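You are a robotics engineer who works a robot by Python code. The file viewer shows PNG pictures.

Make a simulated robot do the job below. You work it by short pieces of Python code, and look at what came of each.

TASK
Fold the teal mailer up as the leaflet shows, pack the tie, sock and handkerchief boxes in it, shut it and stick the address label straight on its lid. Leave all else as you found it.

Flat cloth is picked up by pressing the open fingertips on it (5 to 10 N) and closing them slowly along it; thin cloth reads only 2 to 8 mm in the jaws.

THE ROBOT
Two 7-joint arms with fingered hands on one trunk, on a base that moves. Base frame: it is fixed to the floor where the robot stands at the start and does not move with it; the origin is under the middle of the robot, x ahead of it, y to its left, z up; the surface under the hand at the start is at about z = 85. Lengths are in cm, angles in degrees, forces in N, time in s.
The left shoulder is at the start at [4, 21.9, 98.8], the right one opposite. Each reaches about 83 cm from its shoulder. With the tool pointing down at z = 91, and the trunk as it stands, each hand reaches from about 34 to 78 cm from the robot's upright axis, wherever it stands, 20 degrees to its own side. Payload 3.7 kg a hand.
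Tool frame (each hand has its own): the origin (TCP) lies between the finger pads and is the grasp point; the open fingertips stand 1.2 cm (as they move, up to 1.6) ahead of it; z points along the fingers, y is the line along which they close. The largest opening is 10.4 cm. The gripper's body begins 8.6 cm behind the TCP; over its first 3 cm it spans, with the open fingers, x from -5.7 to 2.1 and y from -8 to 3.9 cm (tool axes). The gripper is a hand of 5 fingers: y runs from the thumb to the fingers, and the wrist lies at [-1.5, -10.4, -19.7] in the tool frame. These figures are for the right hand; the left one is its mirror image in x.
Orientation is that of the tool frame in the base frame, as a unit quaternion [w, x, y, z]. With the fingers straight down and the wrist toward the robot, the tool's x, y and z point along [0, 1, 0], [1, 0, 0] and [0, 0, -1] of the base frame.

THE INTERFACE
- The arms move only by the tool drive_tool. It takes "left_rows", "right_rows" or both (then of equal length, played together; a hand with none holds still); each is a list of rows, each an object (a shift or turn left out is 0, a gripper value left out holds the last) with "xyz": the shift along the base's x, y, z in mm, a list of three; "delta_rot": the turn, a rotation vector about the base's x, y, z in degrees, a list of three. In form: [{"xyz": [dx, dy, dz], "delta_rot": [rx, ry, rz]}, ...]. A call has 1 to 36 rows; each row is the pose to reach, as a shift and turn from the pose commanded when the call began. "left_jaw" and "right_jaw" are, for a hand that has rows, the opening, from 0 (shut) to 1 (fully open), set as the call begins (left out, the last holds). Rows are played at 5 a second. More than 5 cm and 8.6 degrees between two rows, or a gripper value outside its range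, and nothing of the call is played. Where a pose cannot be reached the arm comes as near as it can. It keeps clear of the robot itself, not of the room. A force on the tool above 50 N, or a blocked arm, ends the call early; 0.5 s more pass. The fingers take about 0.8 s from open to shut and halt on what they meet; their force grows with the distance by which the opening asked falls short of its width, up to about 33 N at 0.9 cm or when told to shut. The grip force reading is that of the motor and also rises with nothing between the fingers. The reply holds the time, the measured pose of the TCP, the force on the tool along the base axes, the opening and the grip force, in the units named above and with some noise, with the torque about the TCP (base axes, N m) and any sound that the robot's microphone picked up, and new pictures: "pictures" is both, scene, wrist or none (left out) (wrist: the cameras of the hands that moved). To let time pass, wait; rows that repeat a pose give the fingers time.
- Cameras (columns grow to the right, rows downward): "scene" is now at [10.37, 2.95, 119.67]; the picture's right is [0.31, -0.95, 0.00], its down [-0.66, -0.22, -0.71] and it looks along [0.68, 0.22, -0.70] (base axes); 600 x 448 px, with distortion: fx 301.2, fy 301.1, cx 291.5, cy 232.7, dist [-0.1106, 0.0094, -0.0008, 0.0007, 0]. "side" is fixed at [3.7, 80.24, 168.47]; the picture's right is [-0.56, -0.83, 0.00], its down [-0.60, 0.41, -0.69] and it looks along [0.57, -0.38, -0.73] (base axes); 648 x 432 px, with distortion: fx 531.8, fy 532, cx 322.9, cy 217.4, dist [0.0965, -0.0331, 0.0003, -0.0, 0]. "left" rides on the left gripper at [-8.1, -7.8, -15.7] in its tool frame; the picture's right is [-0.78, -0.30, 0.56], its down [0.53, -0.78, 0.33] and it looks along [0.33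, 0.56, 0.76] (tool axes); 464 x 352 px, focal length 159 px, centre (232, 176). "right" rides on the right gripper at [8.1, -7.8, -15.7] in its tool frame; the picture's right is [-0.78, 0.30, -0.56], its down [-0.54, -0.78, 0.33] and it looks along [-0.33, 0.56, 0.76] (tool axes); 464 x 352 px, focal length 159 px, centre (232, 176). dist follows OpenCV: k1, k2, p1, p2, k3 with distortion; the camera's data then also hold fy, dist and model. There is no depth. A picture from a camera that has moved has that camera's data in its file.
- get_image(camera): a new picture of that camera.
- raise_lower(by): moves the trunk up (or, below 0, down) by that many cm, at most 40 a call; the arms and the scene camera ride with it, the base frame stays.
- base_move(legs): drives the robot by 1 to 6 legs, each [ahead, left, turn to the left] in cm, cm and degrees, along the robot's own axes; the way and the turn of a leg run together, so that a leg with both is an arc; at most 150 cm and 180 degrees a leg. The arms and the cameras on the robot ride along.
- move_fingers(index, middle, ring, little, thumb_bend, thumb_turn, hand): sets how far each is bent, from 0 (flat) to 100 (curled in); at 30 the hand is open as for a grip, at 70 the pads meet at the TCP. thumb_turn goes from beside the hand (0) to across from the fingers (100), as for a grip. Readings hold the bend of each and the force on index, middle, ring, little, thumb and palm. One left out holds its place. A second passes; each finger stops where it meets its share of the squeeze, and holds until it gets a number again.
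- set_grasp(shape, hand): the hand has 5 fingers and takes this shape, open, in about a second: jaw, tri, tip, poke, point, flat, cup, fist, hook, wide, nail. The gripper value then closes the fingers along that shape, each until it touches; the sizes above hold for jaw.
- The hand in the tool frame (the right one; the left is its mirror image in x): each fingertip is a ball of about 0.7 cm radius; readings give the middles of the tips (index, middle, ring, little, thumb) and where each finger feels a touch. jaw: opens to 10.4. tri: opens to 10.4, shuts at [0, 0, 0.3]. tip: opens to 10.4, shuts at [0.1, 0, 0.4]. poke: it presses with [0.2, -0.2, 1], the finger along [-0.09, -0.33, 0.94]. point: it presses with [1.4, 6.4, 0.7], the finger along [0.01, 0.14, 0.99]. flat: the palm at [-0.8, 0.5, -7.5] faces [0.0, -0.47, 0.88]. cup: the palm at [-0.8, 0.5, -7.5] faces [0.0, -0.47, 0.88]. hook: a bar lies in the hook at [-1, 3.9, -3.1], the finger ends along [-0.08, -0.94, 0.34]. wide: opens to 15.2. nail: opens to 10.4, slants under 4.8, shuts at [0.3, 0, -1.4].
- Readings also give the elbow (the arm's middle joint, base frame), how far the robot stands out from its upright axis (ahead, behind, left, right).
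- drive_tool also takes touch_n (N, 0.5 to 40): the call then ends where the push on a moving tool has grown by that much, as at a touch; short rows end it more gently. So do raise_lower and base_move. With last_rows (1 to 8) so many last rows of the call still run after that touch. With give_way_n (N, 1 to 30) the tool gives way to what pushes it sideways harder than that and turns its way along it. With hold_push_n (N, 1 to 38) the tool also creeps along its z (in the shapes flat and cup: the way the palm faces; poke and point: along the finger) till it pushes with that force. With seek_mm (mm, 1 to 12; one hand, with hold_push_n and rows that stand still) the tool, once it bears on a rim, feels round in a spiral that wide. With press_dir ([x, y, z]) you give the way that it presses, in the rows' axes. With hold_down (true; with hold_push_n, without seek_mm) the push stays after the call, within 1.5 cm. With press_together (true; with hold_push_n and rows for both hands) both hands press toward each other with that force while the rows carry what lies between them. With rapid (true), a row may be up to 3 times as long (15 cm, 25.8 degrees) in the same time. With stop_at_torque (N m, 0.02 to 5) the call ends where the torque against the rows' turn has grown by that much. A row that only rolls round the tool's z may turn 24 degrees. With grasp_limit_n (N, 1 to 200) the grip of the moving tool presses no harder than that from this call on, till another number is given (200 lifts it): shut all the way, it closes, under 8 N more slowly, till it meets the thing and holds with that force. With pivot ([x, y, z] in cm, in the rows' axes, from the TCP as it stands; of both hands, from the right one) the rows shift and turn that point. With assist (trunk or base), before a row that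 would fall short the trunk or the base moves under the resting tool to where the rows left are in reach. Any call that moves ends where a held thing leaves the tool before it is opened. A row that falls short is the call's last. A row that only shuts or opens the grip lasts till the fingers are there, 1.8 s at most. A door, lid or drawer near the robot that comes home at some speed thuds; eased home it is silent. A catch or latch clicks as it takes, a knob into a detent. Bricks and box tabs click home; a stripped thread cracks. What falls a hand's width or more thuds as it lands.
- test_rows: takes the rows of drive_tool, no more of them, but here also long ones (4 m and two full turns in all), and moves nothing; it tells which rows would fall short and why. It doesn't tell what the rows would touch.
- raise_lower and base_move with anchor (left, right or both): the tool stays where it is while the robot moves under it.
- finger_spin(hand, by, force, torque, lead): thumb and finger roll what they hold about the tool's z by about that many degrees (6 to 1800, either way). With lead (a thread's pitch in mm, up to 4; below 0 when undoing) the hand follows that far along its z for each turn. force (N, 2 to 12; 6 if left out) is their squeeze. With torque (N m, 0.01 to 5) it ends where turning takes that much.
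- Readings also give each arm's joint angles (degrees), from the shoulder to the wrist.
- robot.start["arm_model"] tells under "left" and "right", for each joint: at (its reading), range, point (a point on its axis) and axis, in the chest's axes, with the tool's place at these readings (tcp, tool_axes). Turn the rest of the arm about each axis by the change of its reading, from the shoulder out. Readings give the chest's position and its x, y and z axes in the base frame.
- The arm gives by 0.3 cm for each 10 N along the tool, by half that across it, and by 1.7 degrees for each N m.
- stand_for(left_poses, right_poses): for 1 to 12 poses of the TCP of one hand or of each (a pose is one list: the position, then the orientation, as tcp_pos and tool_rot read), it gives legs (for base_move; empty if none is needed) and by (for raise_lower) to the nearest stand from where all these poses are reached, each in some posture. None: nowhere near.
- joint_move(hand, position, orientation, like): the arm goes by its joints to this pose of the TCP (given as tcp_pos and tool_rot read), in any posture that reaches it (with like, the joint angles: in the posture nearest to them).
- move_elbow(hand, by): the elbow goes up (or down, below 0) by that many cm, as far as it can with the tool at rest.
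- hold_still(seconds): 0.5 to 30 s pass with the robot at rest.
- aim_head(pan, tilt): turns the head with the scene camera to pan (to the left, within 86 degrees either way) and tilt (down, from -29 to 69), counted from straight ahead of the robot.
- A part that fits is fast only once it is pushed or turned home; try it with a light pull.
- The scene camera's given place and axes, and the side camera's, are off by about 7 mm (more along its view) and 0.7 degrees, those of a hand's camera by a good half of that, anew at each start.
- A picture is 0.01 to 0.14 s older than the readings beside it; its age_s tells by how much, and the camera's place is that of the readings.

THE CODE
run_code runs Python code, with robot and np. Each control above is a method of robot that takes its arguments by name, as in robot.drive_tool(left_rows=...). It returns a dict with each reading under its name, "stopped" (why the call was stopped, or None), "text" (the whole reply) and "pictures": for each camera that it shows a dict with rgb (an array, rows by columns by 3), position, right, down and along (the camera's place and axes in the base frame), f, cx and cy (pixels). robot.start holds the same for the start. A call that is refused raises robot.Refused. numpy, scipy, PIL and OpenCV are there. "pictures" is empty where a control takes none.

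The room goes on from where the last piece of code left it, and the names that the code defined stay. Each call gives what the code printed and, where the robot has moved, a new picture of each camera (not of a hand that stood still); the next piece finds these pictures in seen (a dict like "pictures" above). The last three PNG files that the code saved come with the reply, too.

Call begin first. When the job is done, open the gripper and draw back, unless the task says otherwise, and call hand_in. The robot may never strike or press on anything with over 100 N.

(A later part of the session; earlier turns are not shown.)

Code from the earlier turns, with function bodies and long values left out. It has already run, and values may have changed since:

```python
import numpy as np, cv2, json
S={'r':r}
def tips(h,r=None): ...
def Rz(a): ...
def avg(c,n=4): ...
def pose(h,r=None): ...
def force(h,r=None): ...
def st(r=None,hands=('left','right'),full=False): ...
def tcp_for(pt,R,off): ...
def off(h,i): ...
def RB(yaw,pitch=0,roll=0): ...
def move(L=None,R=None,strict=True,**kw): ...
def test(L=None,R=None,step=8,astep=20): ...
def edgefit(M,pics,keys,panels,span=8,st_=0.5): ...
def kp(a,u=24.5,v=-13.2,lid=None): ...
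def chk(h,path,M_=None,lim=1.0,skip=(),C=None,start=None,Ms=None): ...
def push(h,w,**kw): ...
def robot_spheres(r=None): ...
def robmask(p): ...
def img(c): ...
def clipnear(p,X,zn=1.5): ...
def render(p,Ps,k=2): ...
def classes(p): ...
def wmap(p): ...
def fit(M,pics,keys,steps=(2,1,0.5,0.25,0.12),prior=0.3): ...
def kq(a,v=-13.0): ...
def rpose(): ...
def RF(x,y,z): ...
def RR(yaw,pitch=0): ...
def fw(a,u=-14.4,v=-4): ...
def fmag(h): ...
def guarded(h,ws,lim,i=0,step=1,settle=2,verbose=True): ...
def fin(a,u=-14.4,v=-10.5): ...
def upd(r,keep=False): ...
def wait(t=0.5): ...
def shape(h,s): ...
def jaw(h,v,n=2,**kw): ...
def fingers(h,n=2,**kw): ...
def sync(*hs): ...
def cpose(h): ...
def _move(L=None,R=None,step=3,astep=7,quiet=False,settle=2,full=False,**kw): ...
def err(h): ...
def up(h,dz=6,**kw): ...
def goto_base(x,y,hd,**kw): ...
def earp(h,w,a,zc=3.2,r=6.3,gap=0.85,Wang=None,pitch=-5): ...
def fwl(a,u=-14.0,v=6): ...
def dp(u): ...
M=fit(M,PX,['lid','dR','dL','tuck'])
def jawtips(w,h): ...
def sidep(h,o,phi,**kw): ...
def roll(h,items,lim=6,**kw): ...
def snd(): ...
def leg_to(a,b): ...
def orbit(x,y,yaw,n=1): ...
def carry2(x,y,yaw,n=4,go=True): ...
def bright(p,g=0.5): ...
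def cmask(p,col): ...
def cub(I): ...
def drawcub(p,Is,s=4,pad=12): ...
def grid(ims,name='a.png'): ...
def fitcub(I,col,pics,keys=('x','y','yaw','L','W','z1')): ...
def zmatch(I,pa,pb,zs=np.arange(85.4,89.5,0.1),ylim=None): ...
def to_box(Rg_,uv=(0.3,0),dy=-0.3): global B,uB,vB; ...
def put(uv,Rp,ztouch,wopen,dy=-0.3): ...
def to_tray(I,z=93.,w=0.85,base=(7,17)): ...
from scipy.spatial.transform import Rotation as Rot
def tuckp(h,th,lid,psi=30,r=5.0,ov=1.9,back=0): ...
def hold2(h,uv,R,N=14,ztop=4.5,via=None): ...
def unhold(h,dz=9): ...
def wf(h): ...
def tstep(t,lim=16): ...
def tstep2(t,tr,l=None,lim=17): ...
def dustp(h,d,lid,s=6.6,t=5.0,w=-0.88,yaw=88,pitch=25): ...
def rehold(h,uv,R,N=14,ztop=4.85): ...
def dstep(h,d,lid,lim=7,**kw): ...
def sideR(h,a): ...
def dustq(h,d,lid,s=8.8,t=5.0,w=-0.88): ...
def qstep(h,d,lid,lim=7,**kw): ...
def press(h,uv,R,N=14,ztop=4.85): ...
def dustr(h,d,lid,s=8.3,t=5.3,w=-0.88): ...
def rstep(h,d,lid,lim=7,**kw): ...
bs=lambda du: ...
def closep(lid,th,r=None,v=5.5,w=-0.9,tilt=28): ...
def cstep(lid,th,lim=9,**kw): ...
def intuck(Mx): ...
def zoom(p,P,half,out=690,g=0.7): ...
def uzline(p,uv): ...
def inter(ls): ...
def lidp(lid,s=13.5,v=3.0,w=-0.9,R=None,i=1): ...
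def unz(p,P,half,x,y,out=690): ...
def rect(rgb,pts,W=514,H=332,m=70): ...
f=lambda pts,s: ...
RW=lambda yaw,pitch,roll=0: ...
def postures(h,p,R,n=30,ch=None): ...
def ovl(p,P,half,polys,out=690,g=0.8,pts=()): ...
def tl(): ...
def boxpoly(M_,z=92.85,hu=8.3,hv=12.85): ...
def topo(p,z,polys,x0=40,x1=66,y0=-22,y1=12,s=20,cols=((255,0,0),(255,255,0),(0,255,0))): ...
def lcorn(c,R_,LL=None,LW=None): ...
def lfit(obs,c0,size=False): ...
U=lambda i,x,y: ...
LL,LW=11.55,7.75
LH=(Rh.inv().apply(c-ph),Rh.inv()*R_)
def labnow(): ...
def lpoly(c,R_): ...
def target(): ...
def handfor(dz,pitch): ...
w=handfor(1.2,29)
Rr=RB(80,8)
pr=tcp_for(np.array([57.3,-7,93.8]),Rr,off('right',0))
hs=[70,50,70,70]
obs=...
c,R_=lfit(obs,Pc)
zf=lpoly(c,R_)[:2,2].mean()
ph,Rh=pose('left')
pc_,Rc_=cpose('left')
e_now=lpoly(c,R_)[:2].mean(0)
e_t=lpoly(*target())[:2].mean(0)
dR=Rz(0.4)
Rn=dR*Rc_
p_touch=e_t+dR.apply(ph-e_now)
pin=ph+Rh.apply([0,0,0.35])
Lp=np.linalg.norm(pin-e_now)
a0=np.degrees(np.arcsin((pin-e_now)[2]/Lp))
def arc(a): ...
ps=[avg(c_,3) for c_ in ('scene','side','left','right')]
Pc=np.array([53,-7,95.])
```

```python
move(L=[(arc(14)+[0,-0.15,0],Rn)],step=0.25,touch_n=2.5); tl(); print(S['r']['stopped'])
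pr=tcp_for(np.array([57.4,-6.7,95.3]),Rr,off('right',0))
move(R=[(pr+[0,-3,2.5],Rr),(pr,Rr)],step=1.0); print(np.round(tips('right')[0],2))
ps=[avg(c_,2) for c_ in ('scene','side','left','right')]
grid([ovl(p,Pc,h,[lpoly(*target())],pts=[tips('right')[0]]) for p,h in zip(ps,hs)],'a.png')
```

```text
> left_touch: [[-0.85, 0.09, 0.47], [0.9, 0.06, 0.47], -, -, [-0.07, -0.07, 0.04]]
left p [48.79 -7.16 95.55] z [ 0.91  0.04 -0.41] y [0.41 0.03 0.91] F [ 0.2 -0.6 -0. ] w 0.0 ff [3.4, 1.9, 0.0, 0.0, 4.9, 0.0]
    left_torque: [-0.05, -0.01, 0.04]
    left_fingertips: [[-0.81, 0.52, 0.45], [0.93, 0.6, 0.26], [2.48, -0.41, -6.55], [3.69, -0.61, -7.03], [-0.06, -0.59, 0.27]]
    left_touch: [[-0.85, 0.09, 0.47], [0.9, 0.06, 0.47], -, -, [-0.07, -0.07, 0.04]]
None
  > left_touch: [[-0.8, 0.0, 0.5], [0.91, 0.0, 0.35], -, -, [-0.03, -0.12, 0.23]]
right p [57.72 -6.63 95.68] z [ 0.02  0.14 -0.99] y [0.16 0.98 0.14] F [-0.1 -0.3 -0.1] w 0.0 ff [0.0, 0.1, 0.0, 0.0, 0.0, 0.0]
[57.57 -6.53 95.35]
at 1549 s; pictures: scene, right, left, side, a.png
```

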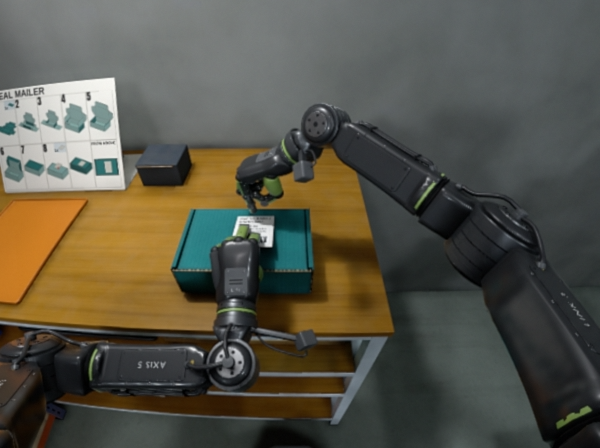

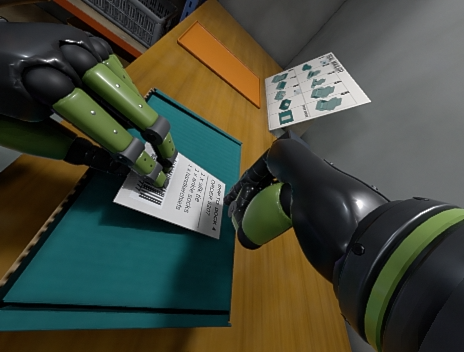

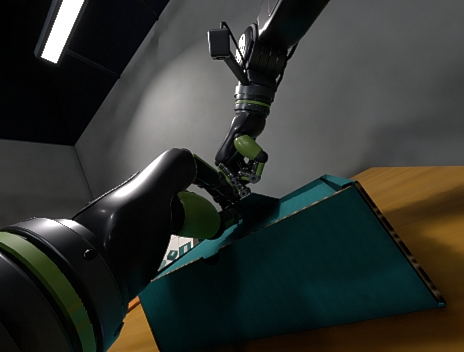

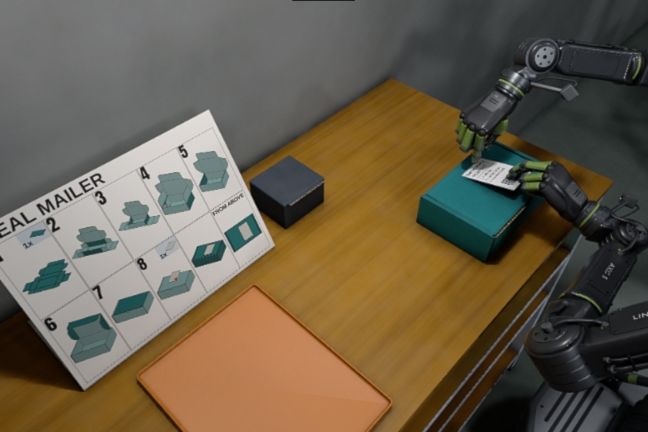

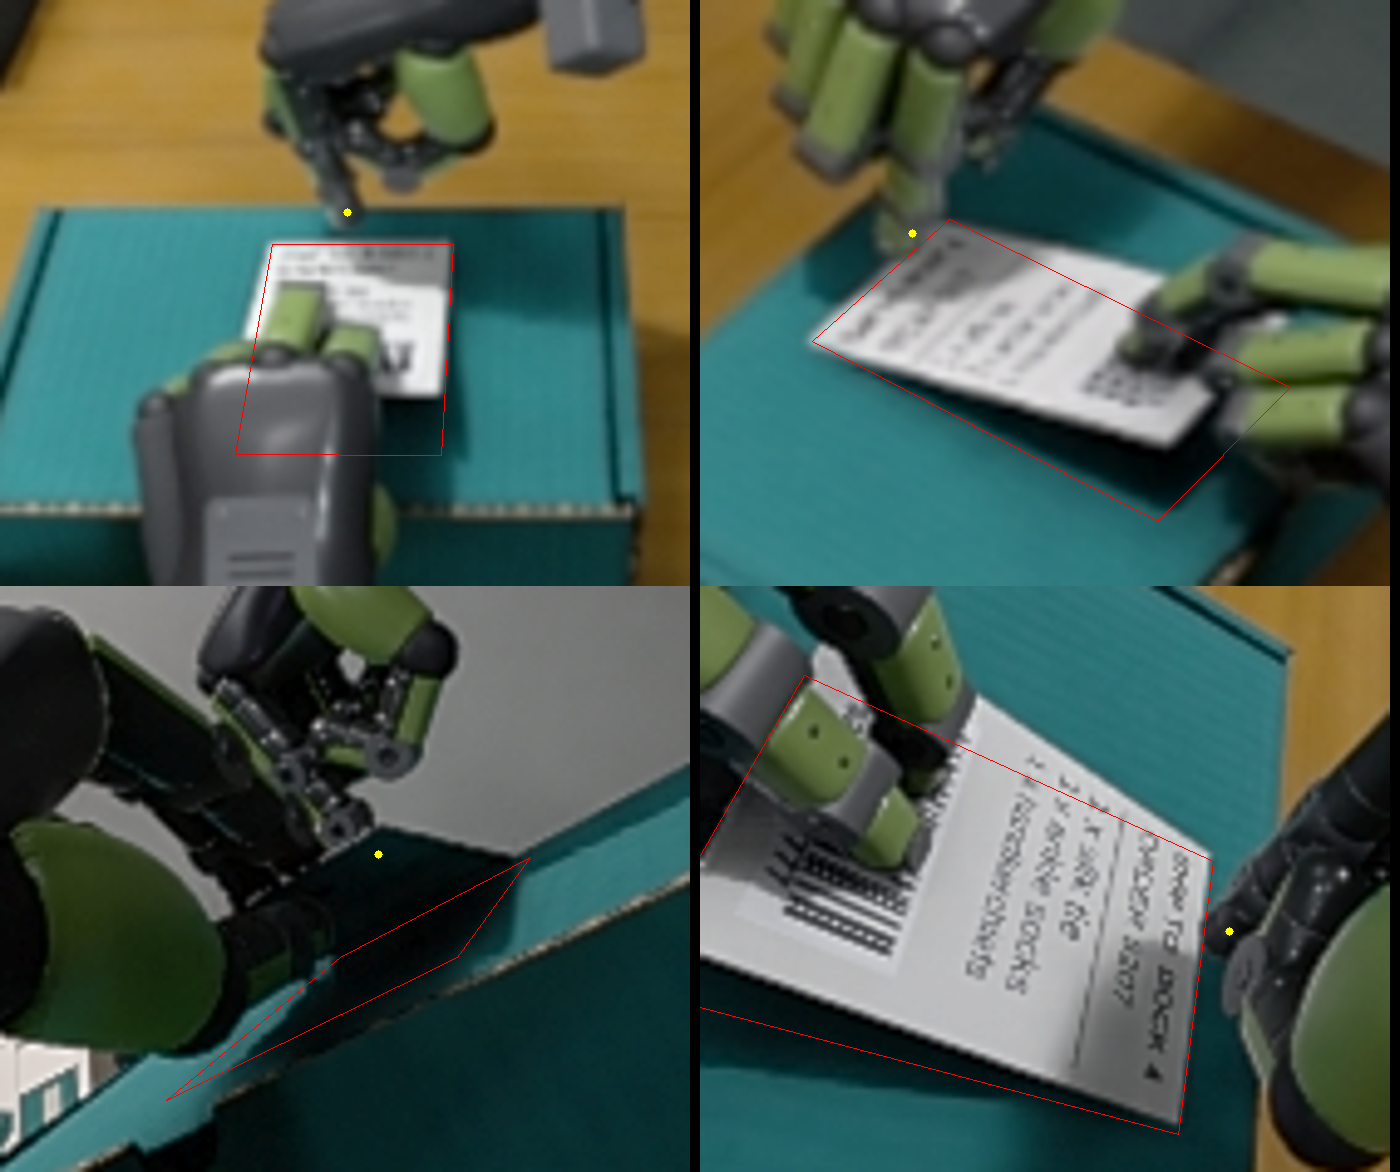

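```python
pr=tcp_for(np.array([57.1,-6.9,95.0]),Rr,off('right',0))
move(R=[(pr,Rr)],step=0.5)
move(R=[(pr+[0,0,-1.4],Rr)],step=0.12,touch_n=1.5); print(S['r']['stopped'],np.round(tips('right')[0],2)); sync('right')
r=upd(robot.drive_tool(right_rows=[{'xyz':[0,0,0]}]*6,hold_push_n=3,press_dir=[0,0,-1],hold_down=True)); st(); print(r['stopped'],np.round(tips('right')[0],2)); snd()
ps=[avg(c_,2) for c_ in ('scene','side','left','right')]
grid([ovl(p,Pc,h,[lpoly(*target())],pts=[tips('right')[0]]) for p,h in zip(ps,hs)],'a.png')
```

```text
> left_touch: [[-0.83, -0.01, 0.45], [0.87, 0.0, 0.39], -, -, [0.0, -0.13, 0.24]]
right p [57.35 -6.96 95.31] z [ 0.02  0.14 -0.99] y [0.16 0.98 0.14] F [-0.  -0.5 -0.1] w 0.0 ff [0.0, 0.0, 0.0, 0.0, 0.1, 0.1]
STOPPED: stopped in row 11 (right hand): the force on the tool changed by as much as was asked; the commanded pose now 
  > left_touch: [[-0.77, 0.06, 0.52], [0.85, -0.02, 0.42], -, -, [-0.03, -0.06, 0.2]]
  > right_touch: [[0.47, 0.34, 1.09], -, -, -, -]
right p [57.35 -6.98 94.45] z [ 0.02  0.14 -0.99] y [0.16 0.98 0.14] F [ 0.3 -0.1  0.3] w 0.0 ff [1.0, 0.0, 0.0, 0.1, 0.0, 0.0]
stopped in row 11 (right hand): the force on the tool changed by as much as was asked; the commanded pose now lies on the row's line, as far along as the tool got [57.14 -6.75 94.14]
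  > left_touch: [[-0.78, -0.01, 0.5], [0.88, -0.06, 0.43], -, -, [-0.01, -0.03, 0.25]]
  > right_still pressing with: 3
  > right_touch: [[0.51, 0.32, 1.04], -, -, -, -]
left p [48.78 -7.13 95.56] z [ 0.91  0.04 -0.41] y [0.41 0.03 0.91] F [-0.2 -0.4 -0.1] w 0.0 ff [2.8, 1.7, 0.0, 0.1, 4.8, 0.1]
right p [57.31 -7.02 94.45] z [ 0.02  0.14 -0.99] y [0.16 0.98 0.14] F [0.1 0.6 2.3] w 0.0 ff [3.0, 0.0, 0.0, 0.0, 0.0, 0.0]
None [57.1  -6.79 94.14]
at 1555 s; pictures: scene, right, side, a.png
```

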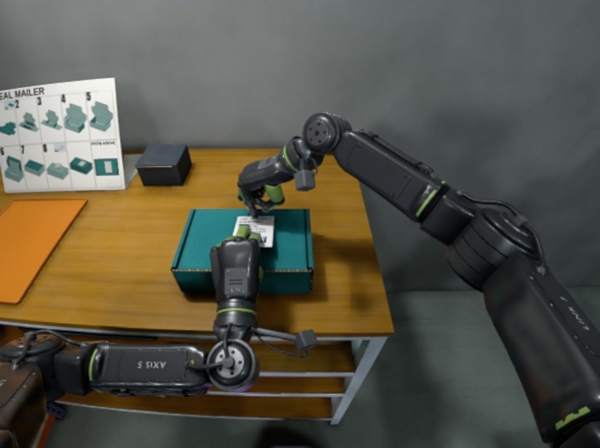

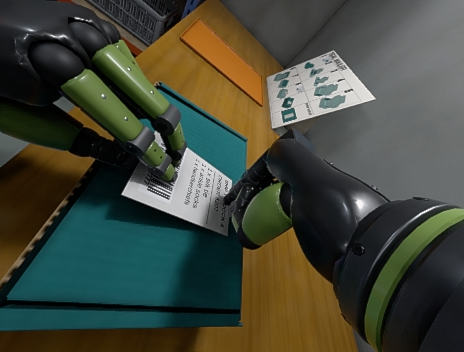

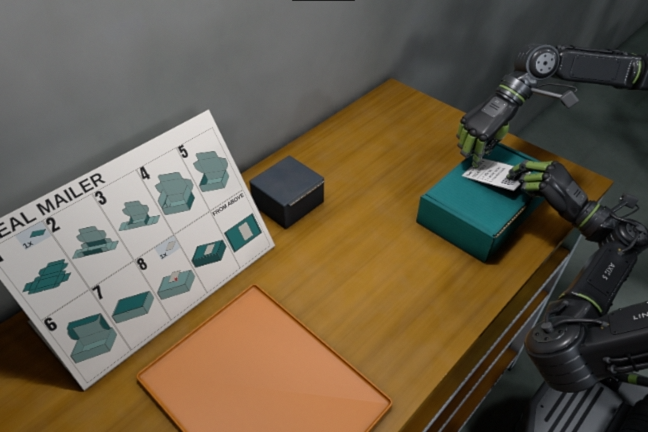

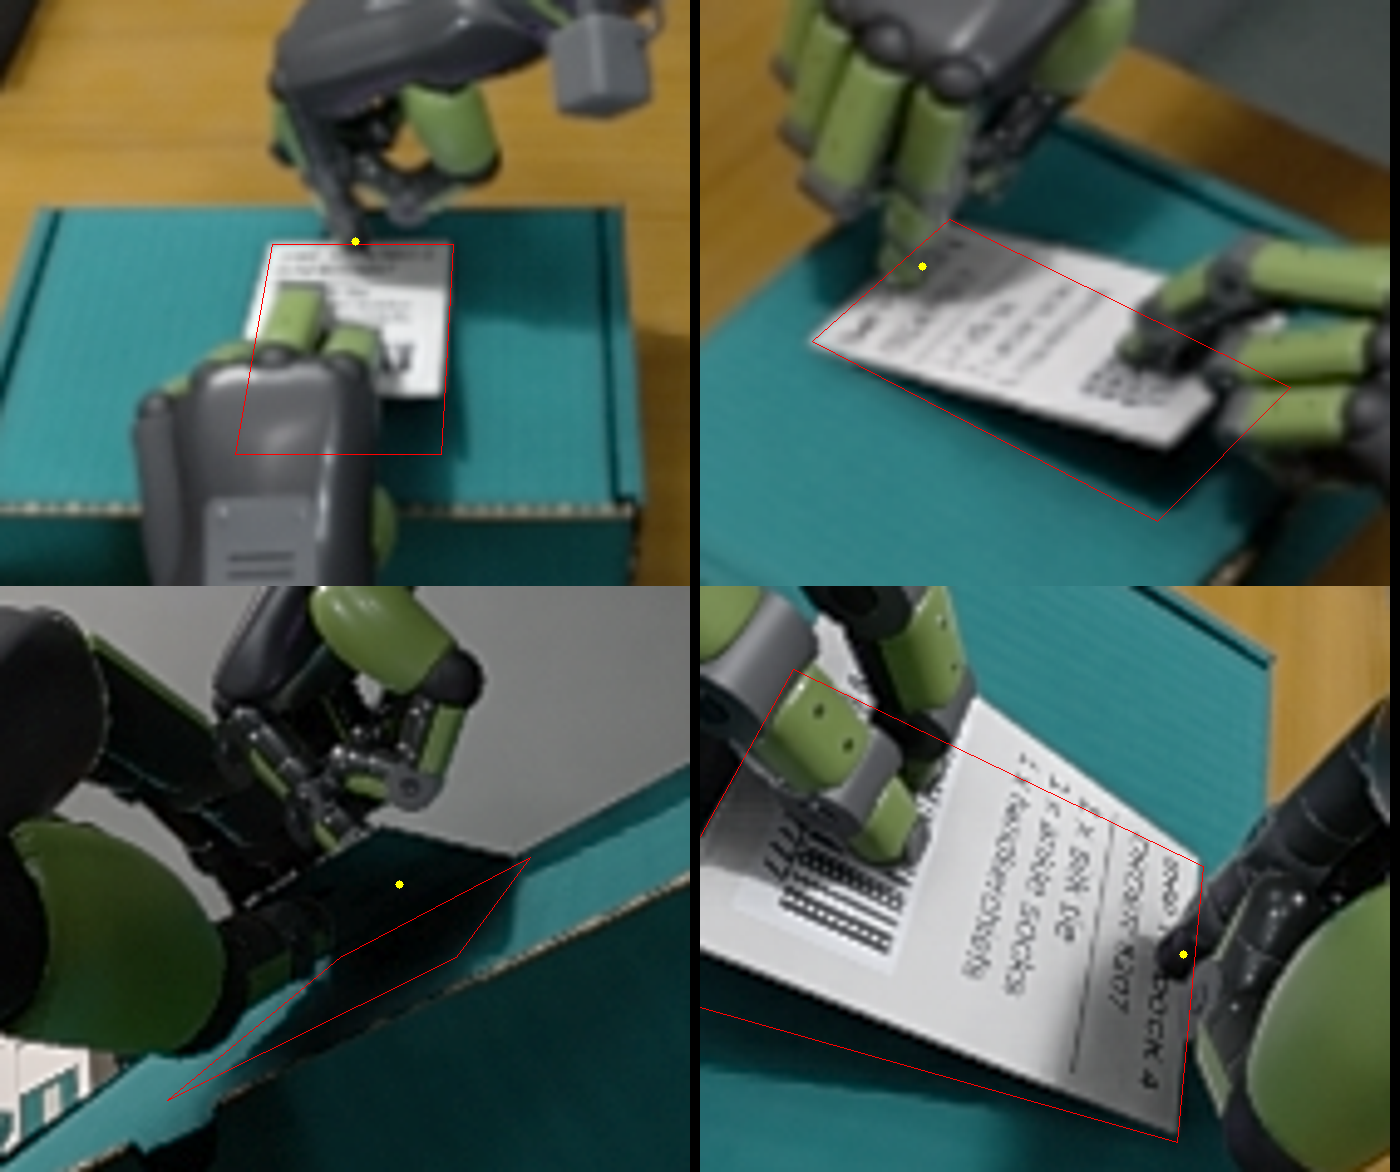

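```python
r=jaw('left',0.07,4); st(); tl(); print(r['stopped'],np.round(tips('left')[[0,1,4]],2)); snd()
ps=[avg(c_,2) for c_ in ('scene','side','left','right')]
grid([ovl(p,Pc,h,[lpoly(*target())]) for p,h in zip(ps,hs)],'a.png')
```

```text
> right_still pressing with: 3
  > right_touch: [[0.44, 0.21, 0.95], -, -, -, -]
left p [48.77 -7.18 95.55] z [ 0.91  0.04 -0.41] y [0.41 0.03 0.91] F [-0.2 -0.  -0.1] w 0.46 ff [0.1, 0.1, 0.0, 0.1, 0.4, 0.0]
right p [57.41 -6.99 94.28] z [ 0.02  0.14 -0.99] y [0.16 0.98 0.14] F [0.6 0.6 2.4] w 0.0 ff [2.3, 0.0, 0.0, 0.1, 0.1, 0.1]
    left_torque: [0.0, 0.01, 0.01]
    left_fingertips: [[-0.77, 0.94, 0.38], [0.98, 1.05, 0.38], [2.48, -0.41, -6.55], [3.69, -0.61, -7.03], [0.07, -1.2, 0.38]]
None [[49.54 -7.9  96.26]
 [49.49 -6.15 96.33]
 [48.61 -7.13 94.3 ]]
at 1559 s; pictures: scene, left, side, a.png
```

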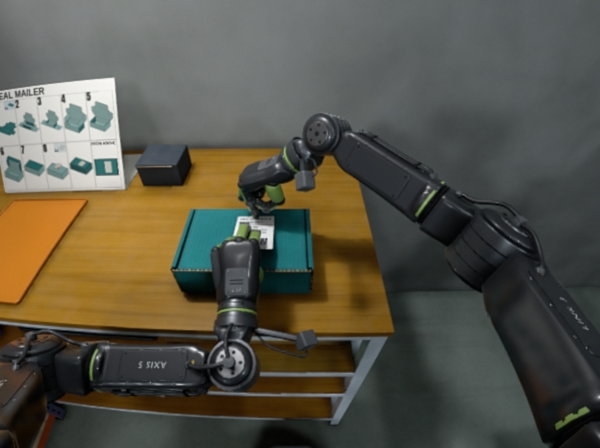

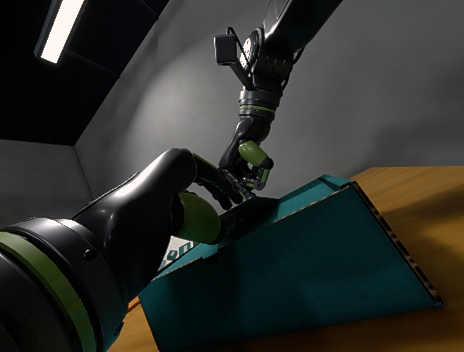

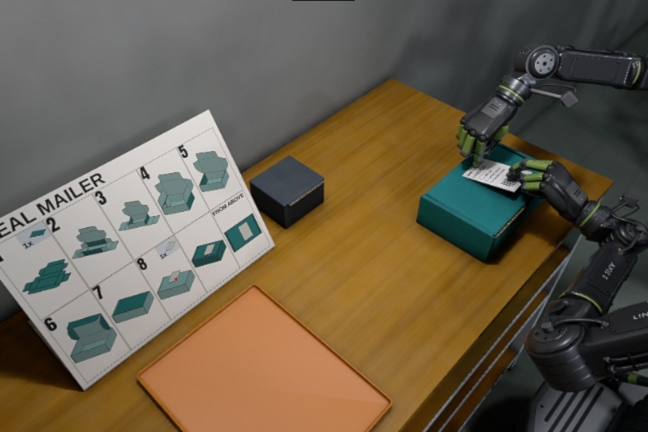

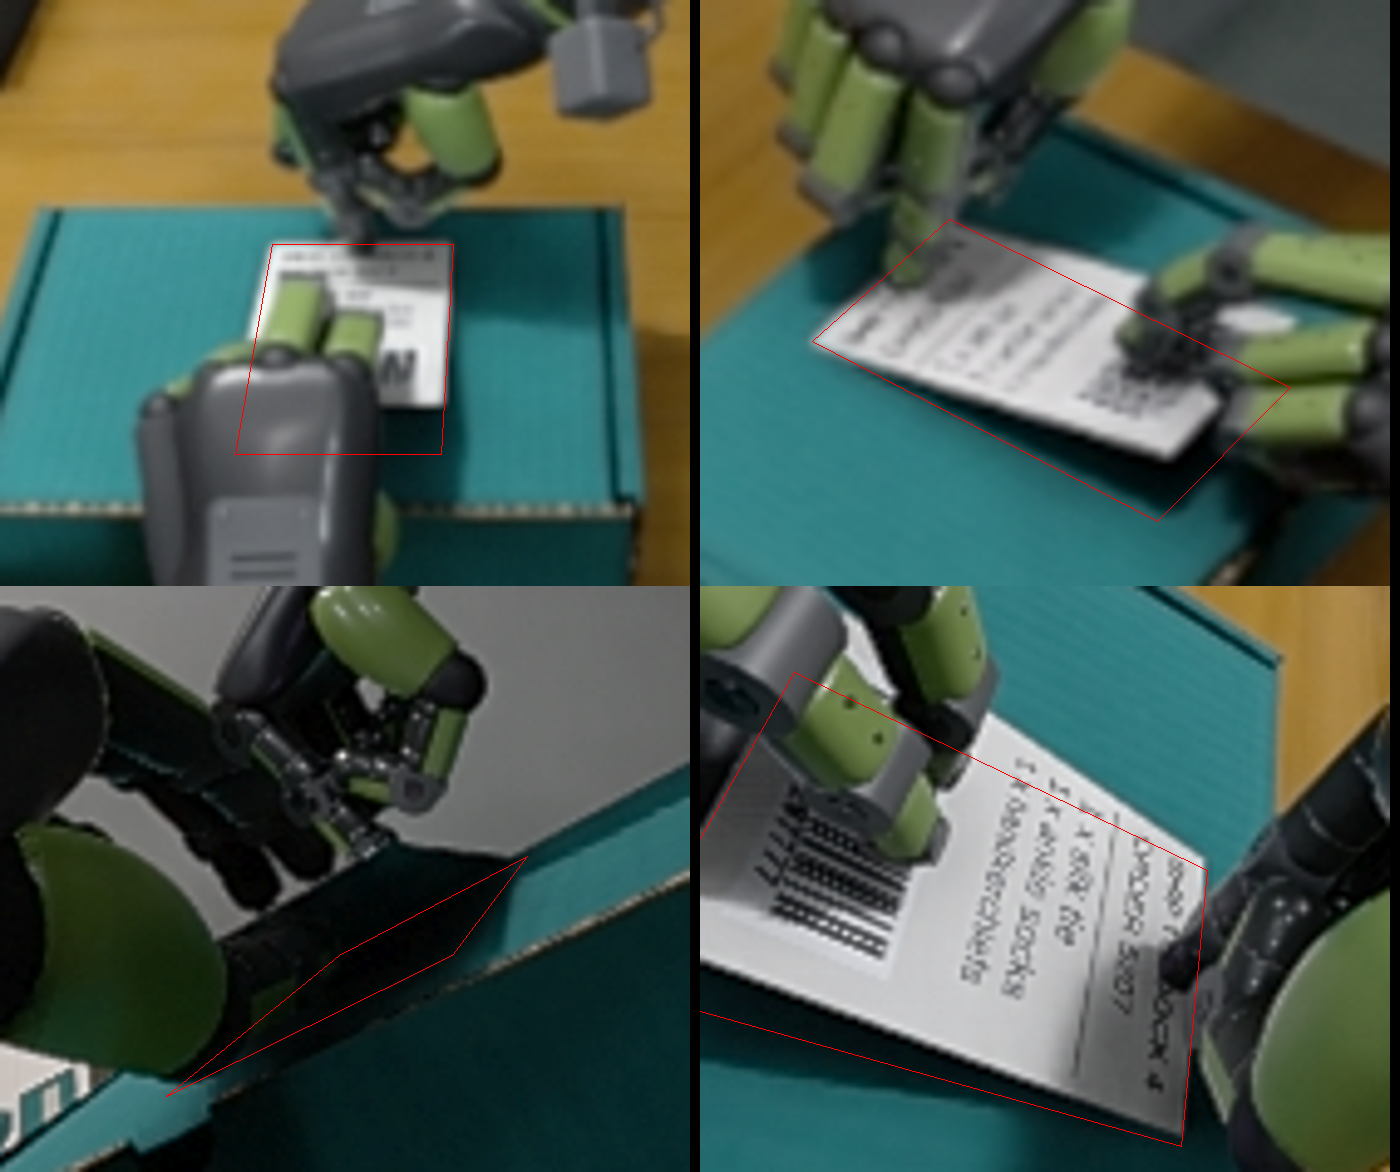

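```python
pl,Rl=cpose('left'); u_=Rz(M['yaw']).apply([1,0,0])
move(L=[(pl-1.2*u_,Rl)],step=0.2); st(hands=('right',)); a1=topo(avg('right',2),93.05,[boxpoly(M),lpoly(*target())])
move(L=[(pl-3.2*u_,Rl)],step=0.12); st(hands=('right',)); print(S['r']['text'][-300:]); snd()
ps=[avg(c_,2) for c_ in ('scene','side','left','right')]
grid([a1]+[topo(ps[i],93.05,[boxpoly(M),lpoly(*target())]) for i in (3,0,1)],'a.png')
```

```text
> right_still pressing with: 3
  > right_touch: [[0.45, 0.33, 1.01], -, -, -, -]
left p [47.61 -7.27 95.45] z [ 0.91  0.04 -0.41] y [0.41 0.04 0.91] F [ 0.1  0.1 -0.1] w 0.6 ff [0.0, 0.0, 0.0, 0.1, 0.2, 0.0]
  > right_still pressing with: 3
  > right_touch: [[0.45, 0.33, 1.01], -, -, -, -]
right p [57.3  -6.97 94.27] z [ 0.02  0.14 -0.99] y [0.16 0.98 0.14] F [-0.1 -0.7  3. ] w 0.0 ff [3.0, 0.1, 0.1, 0.0, 0.1, 0.0]
  > right_still pressing with: 3
  > right_touch: [[0.51, 0.32, 0.95], -, -, -, -]
left p [45.57 -7.41 95.44] z [ 0.91  0.04 -0.41] y [0.41 0.04 0.91] F [-0.2  0.1  0.3] w 0.74 ff [0.0, 0.0, 0.1, 0.0, 0.0, 0.0]
  > right_still pressing with: 3
  > right_touch: [[0.51, 0.32, 0.95], -, -, -, -]
right p [57.31 -6.96 94.03] z [ 0.02  0.14 -0.99] y [0.16 0.98 0.14] F [0.3 0.  1.7] w 0.0 ff [1.9, 0.0, 0.0, 0.0, 0.0, 0.1]
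 z of: [220.0, -90.0]
trunk travel left (down, up): [-39.0, 8.1]
robot x, y, heading: [3.55, -14.51, 12.5]
stands out: [63.4, 35.0, 43.2, 32.9]
chest position: [3.68, -14.21, 115.18]
chest axes: [[0.9763, 0.2166, -0.0022], [-0.2166, 0.9763, -0.0006], [0.002, 0.0011, 1.0]]
head pan, tilt: [0.0, 45.0]
at 1566 s; pictures: scene, left, side, a.png
```

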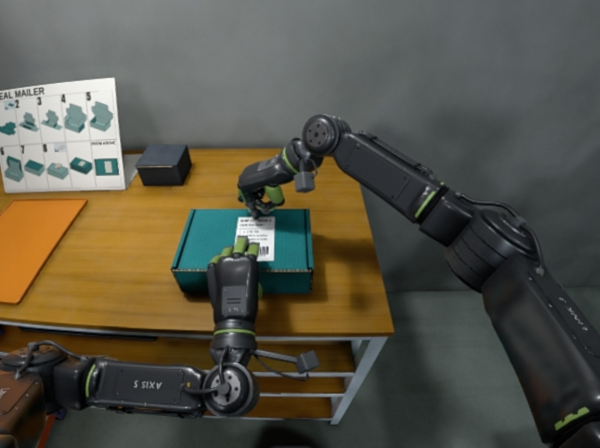

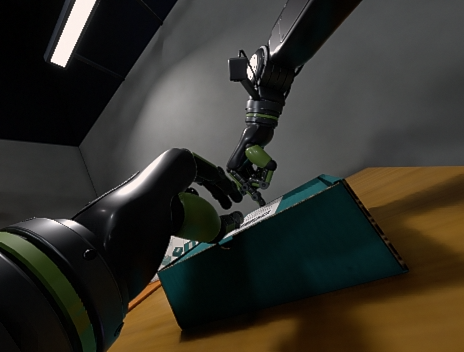

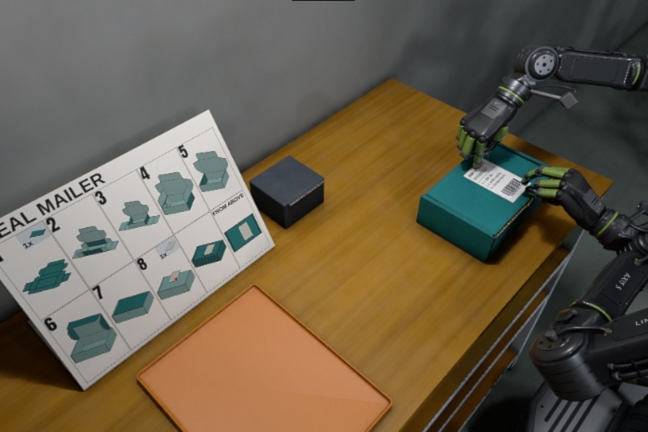

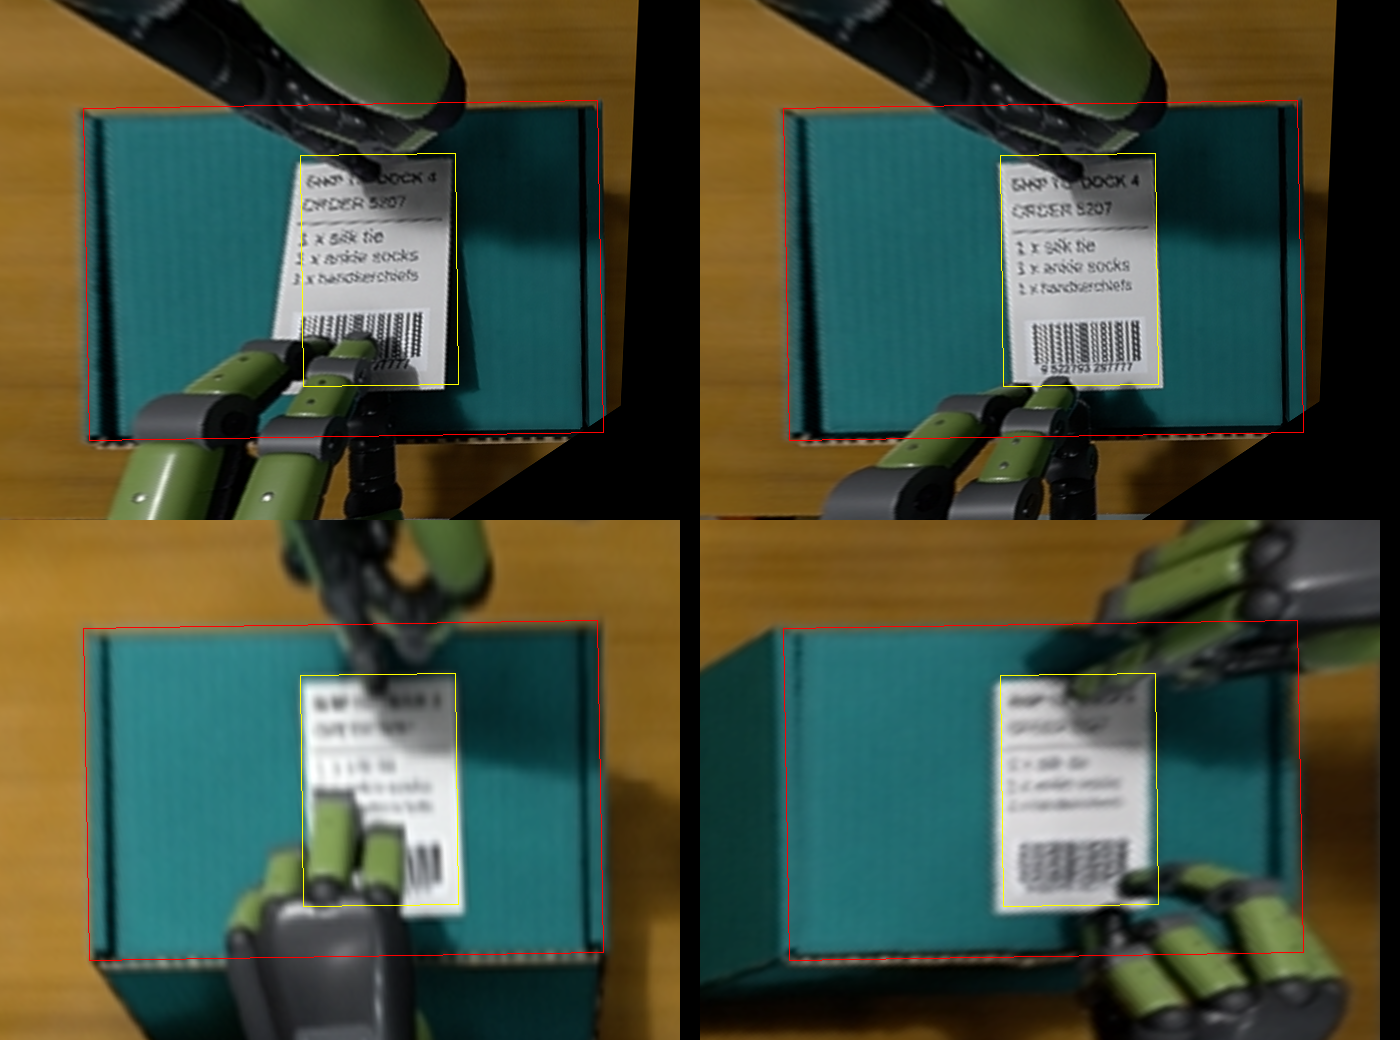

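```python
pl,Rl=cpose('left')
pathL=[(pl+[-1.5,0,2],Rl),(pl+[-1,6,7],Rl),(np.array([50,20,105]),RW(0,55))]
print(test(L=pathL))
move(L=pathL[:1],step=0.6); move(L=pathL[1:]); st()
ps=[avg(c_,3) for c_ in ('scene','side','right')]
grid([topo(p,92.9,[boxpoly(M),lpoly(*target())]) for p in ps]+[topo(ps[2],92.9,[])],'a.png')
```

```text
True
  > right_still pressing with: 3
  > right_touch: [[0.5, 0.41, 1.11], -, -, -, -]
left p [44.02 -7.33 97.4 ] z [ 0.91  0.04 -0.41] y [0.41 0.03 0.91] F [-0.1  0.1  0.3] w 0.74 ff [0.1, 0.1, 0.0, 0.0, 0.0, 0.0]
  > right_still pressing with: 3
  > right_touch: [[0.44, 0.41, 1.11], -, -, -, -]
left p [ 50.15  19.88 104.88] z [ 0.82  0.   -0.57] y [0.57 0.   0.82] F [ 0.1  0.  -0. ] w 0.74 ff [0.0, 0.0, 0.0, 0.1, 0.0, 0.1]
  > right_still pressing with: 3
  > right_touch: [[0.44, 0.41, 1.11], -, -, -, -]
left p [ 50.15  19.88 104.88] z [ 0.82  0.   -0.57] y [0.57 0.   0.82] F [ 0.1  0.  -0. ] w 0.74 ff [0.0, 0.0, 0.0, 0.1, 0.0, 0.1]
right p [57.34 -6.87 94.11] z [ 0.02  0.14 -0.99] y [0.16 0.98 0.14] F [-0.4 -0.5  3.5] w 0.0 ff [3.6, 0.0, 0.0, 0.1, 0.1, 0.0]
at 1571 s; pictures: scene, left, side, a.png
```

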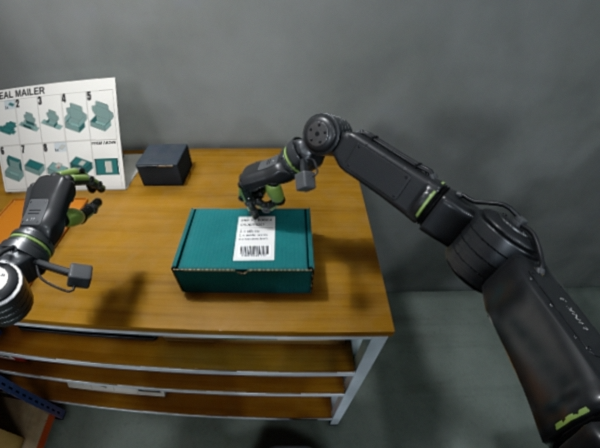

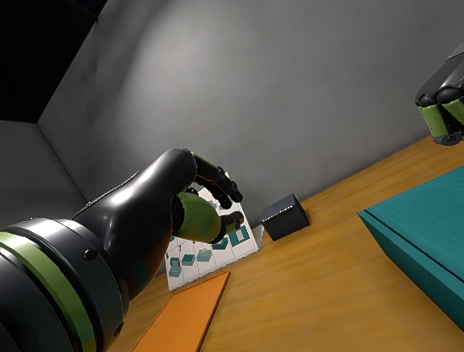

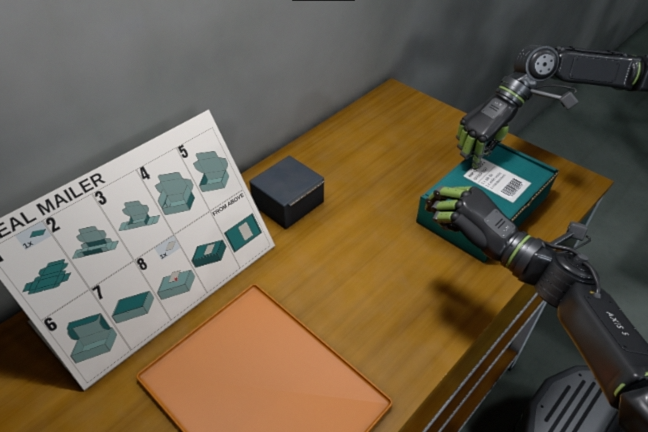

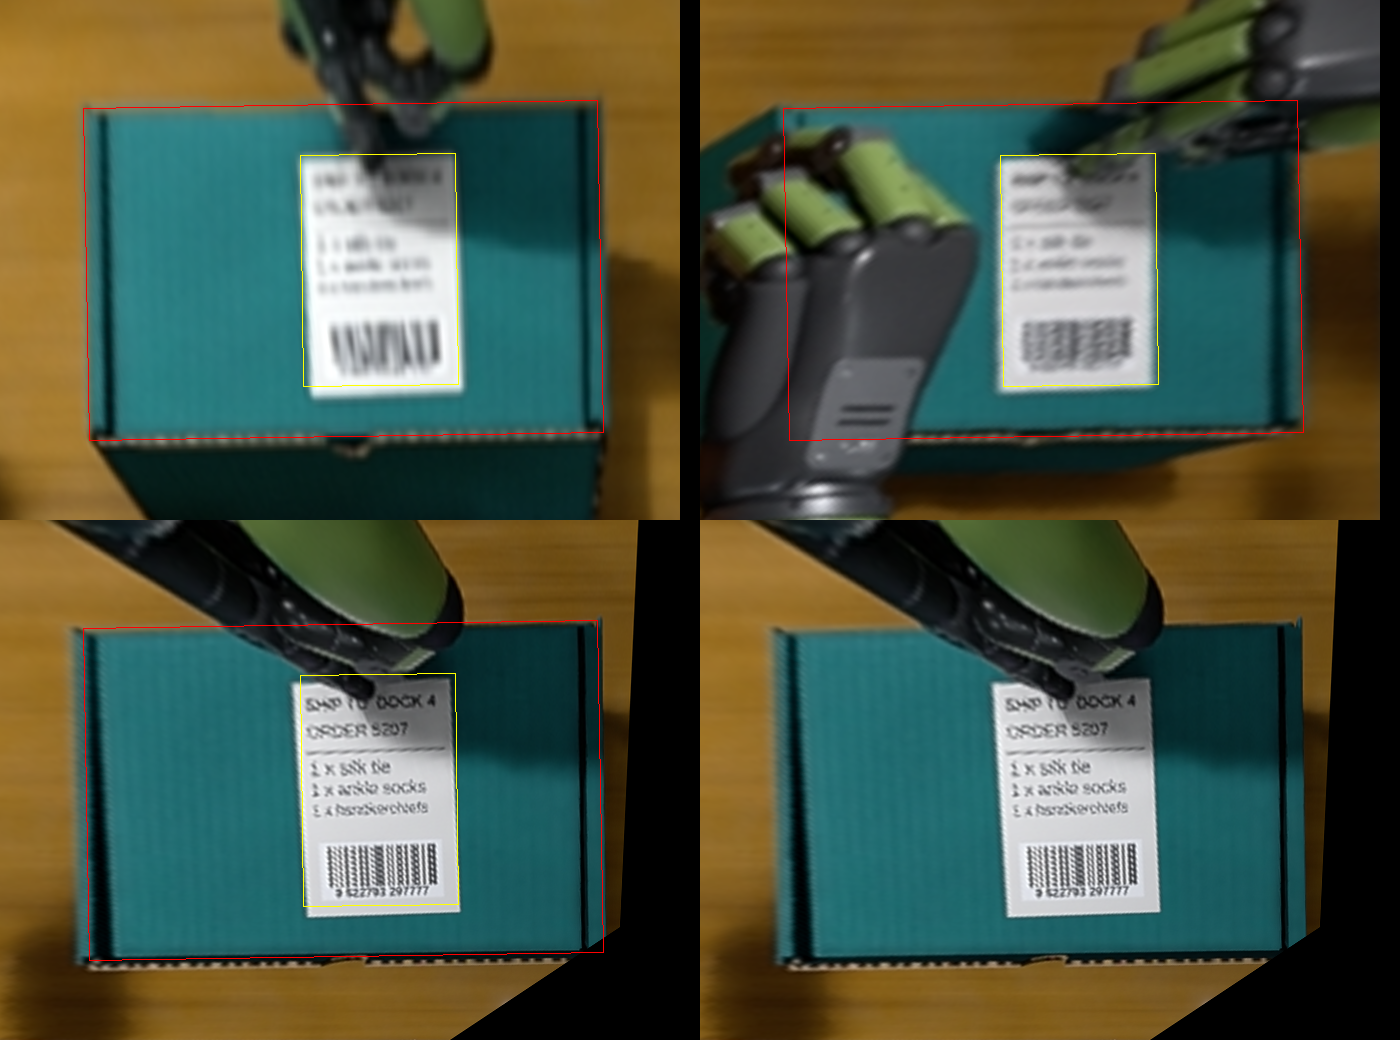

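```python
def pressnow(N,n=8):
    r=upd(robot.drive_tool(right_rows=[{'xyz':[0,0,0]}]*n,hold_push_n=N,press_dir=[0,0,-1]),True); sync('right')
    print('F',np.round(force('right'),1),'ff',r['right_finger forces'],'tip',np.round(tips('right')[0],2),r['stopped']); snd()
pressnow(7)
p,R_=cpose('right'); move(R=[(p+[0,0,1.5],Rr)],step=0.4)
def dab(u,v,N,R,i=0):
    ct,Rt_=target(); pt=ct+Rt_.apply([u-0.2,v,0]); pt[2]=94.8
    pr=tcp_for(pt,R,off('right',i))
    move(R=[(pr,R)],step=1.5,quiet=True)
    move(R=[(pr+[0,0,-1.8],R)],step=0.2,touch_n=2,quiet=True); sync('right')
    pressnow(N)
    p,_=cpose('right'); move(R=[(p+[0,0,1.4],R)],step=0.5,quiet=True)
dab(0,0,9,Rr)
ps=[avg(c_,2) for c_ in ('scene','right')]
grid([topo(p,92.9,[boxpoly(M),lpoly(*target())]) for p in ps],'a.png')
```

```text
F [0.5 1.2 6.4] ff [7.2, 0.0, 0.0, 0.0, 0.1, 0.0] tip [57.04 -7.03 93.57] None
right p [57.34 -6.85 95.4 ] z [ 0.02  0.14 -0.99] y [0.16 0.98 0.14] F [ 0.1 -0.1  0.2] w 0.0 ff [0.1, 0.0, 0.0, 0.1, 0.0, 0.1]
F [0.1 0.6 7.6] ff [7.3, 0.0, 0.1, 0.0, 0.0, 0.1] tip [52.42 -6.82 93.7 ] None
at 1583 s; pictures: scene, right, side, a.png
```

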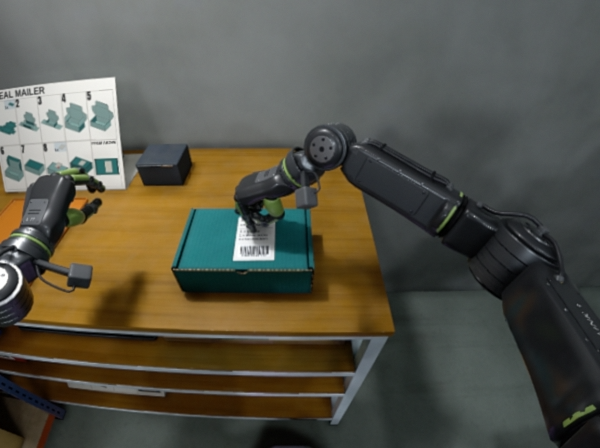

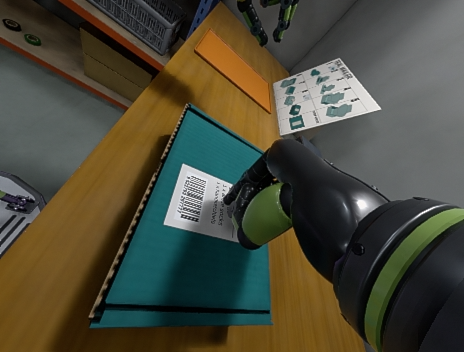

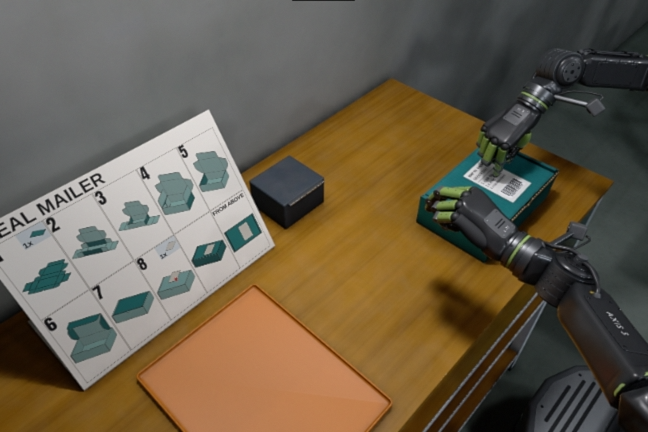

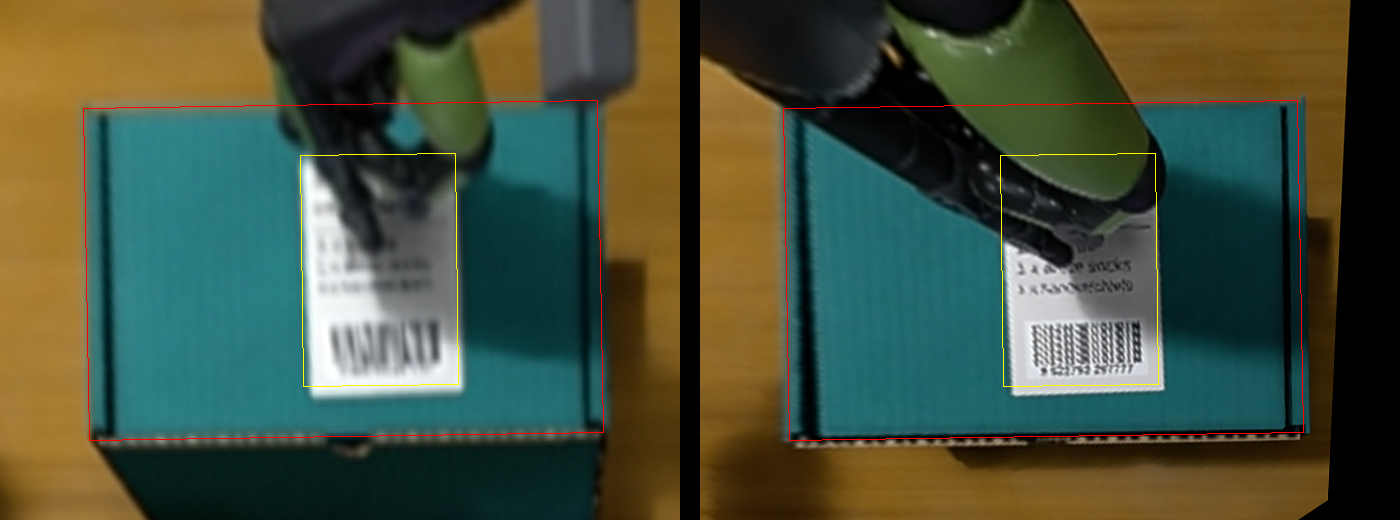

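```python
def pressnow(N,n=12):
    r=upd(robot.drive_tool(right_rows=[{'xyz':[0,0,0]}]*n,hold_push_n=N,press_dir=[0,0,-1]),True); sync('right')
    print('F',np.round(force('right'),1),'ff',r['right_finger forces'][0],'tip',np.round(tips('right')[0],2),r['stopped']); snd()
for u,v in [(0,2.5),(4.2,2.5),(4.2,-2.5),(0,-2.5),(-4.2,-2.6),(-4.2,0),(-4.2,2.3),(-1,0)]:
    dab(u,v,10,Rr)
ps=[avg(c_,2) for c_ in ('scene','right')]
grid([topo(p,92.9,[boxpoly(M),lpoly(*target())]) for p in ps],'a.png')
```

```text
F [-0.7 -2.2 10.8] ff 10.8 tip [52.3  -4.56 93.52] None
F [-1.2 -2.7 10.3] ff 10.2 tip [56.49 -4.23 93.75] None
F [ 0.3  1.1 10.2] ff 9.6 tip [56.51 -9.33 93.68] None
F [0.5 3.6 9.6] ff 9.8 tip [ 52.01 -10.23  93.61] None
F [ 0.   2.3 10.4] ff 10.5 tip [ 47.77 -10.57  93.52] None
F [-1.1  0.5  8.3] ff 7.9 tip [47.78 -8.03 93.51] None
F [-0.5 -2.3 10.9] ff 10.8 tip [48.02 -4.7  93.55] None
F [-1.7 -3.4 10. ] ff 9.4 tip [51.43 -6.97 93.77] None
at 1653 s; pictures: scene, right, side, a.png
```

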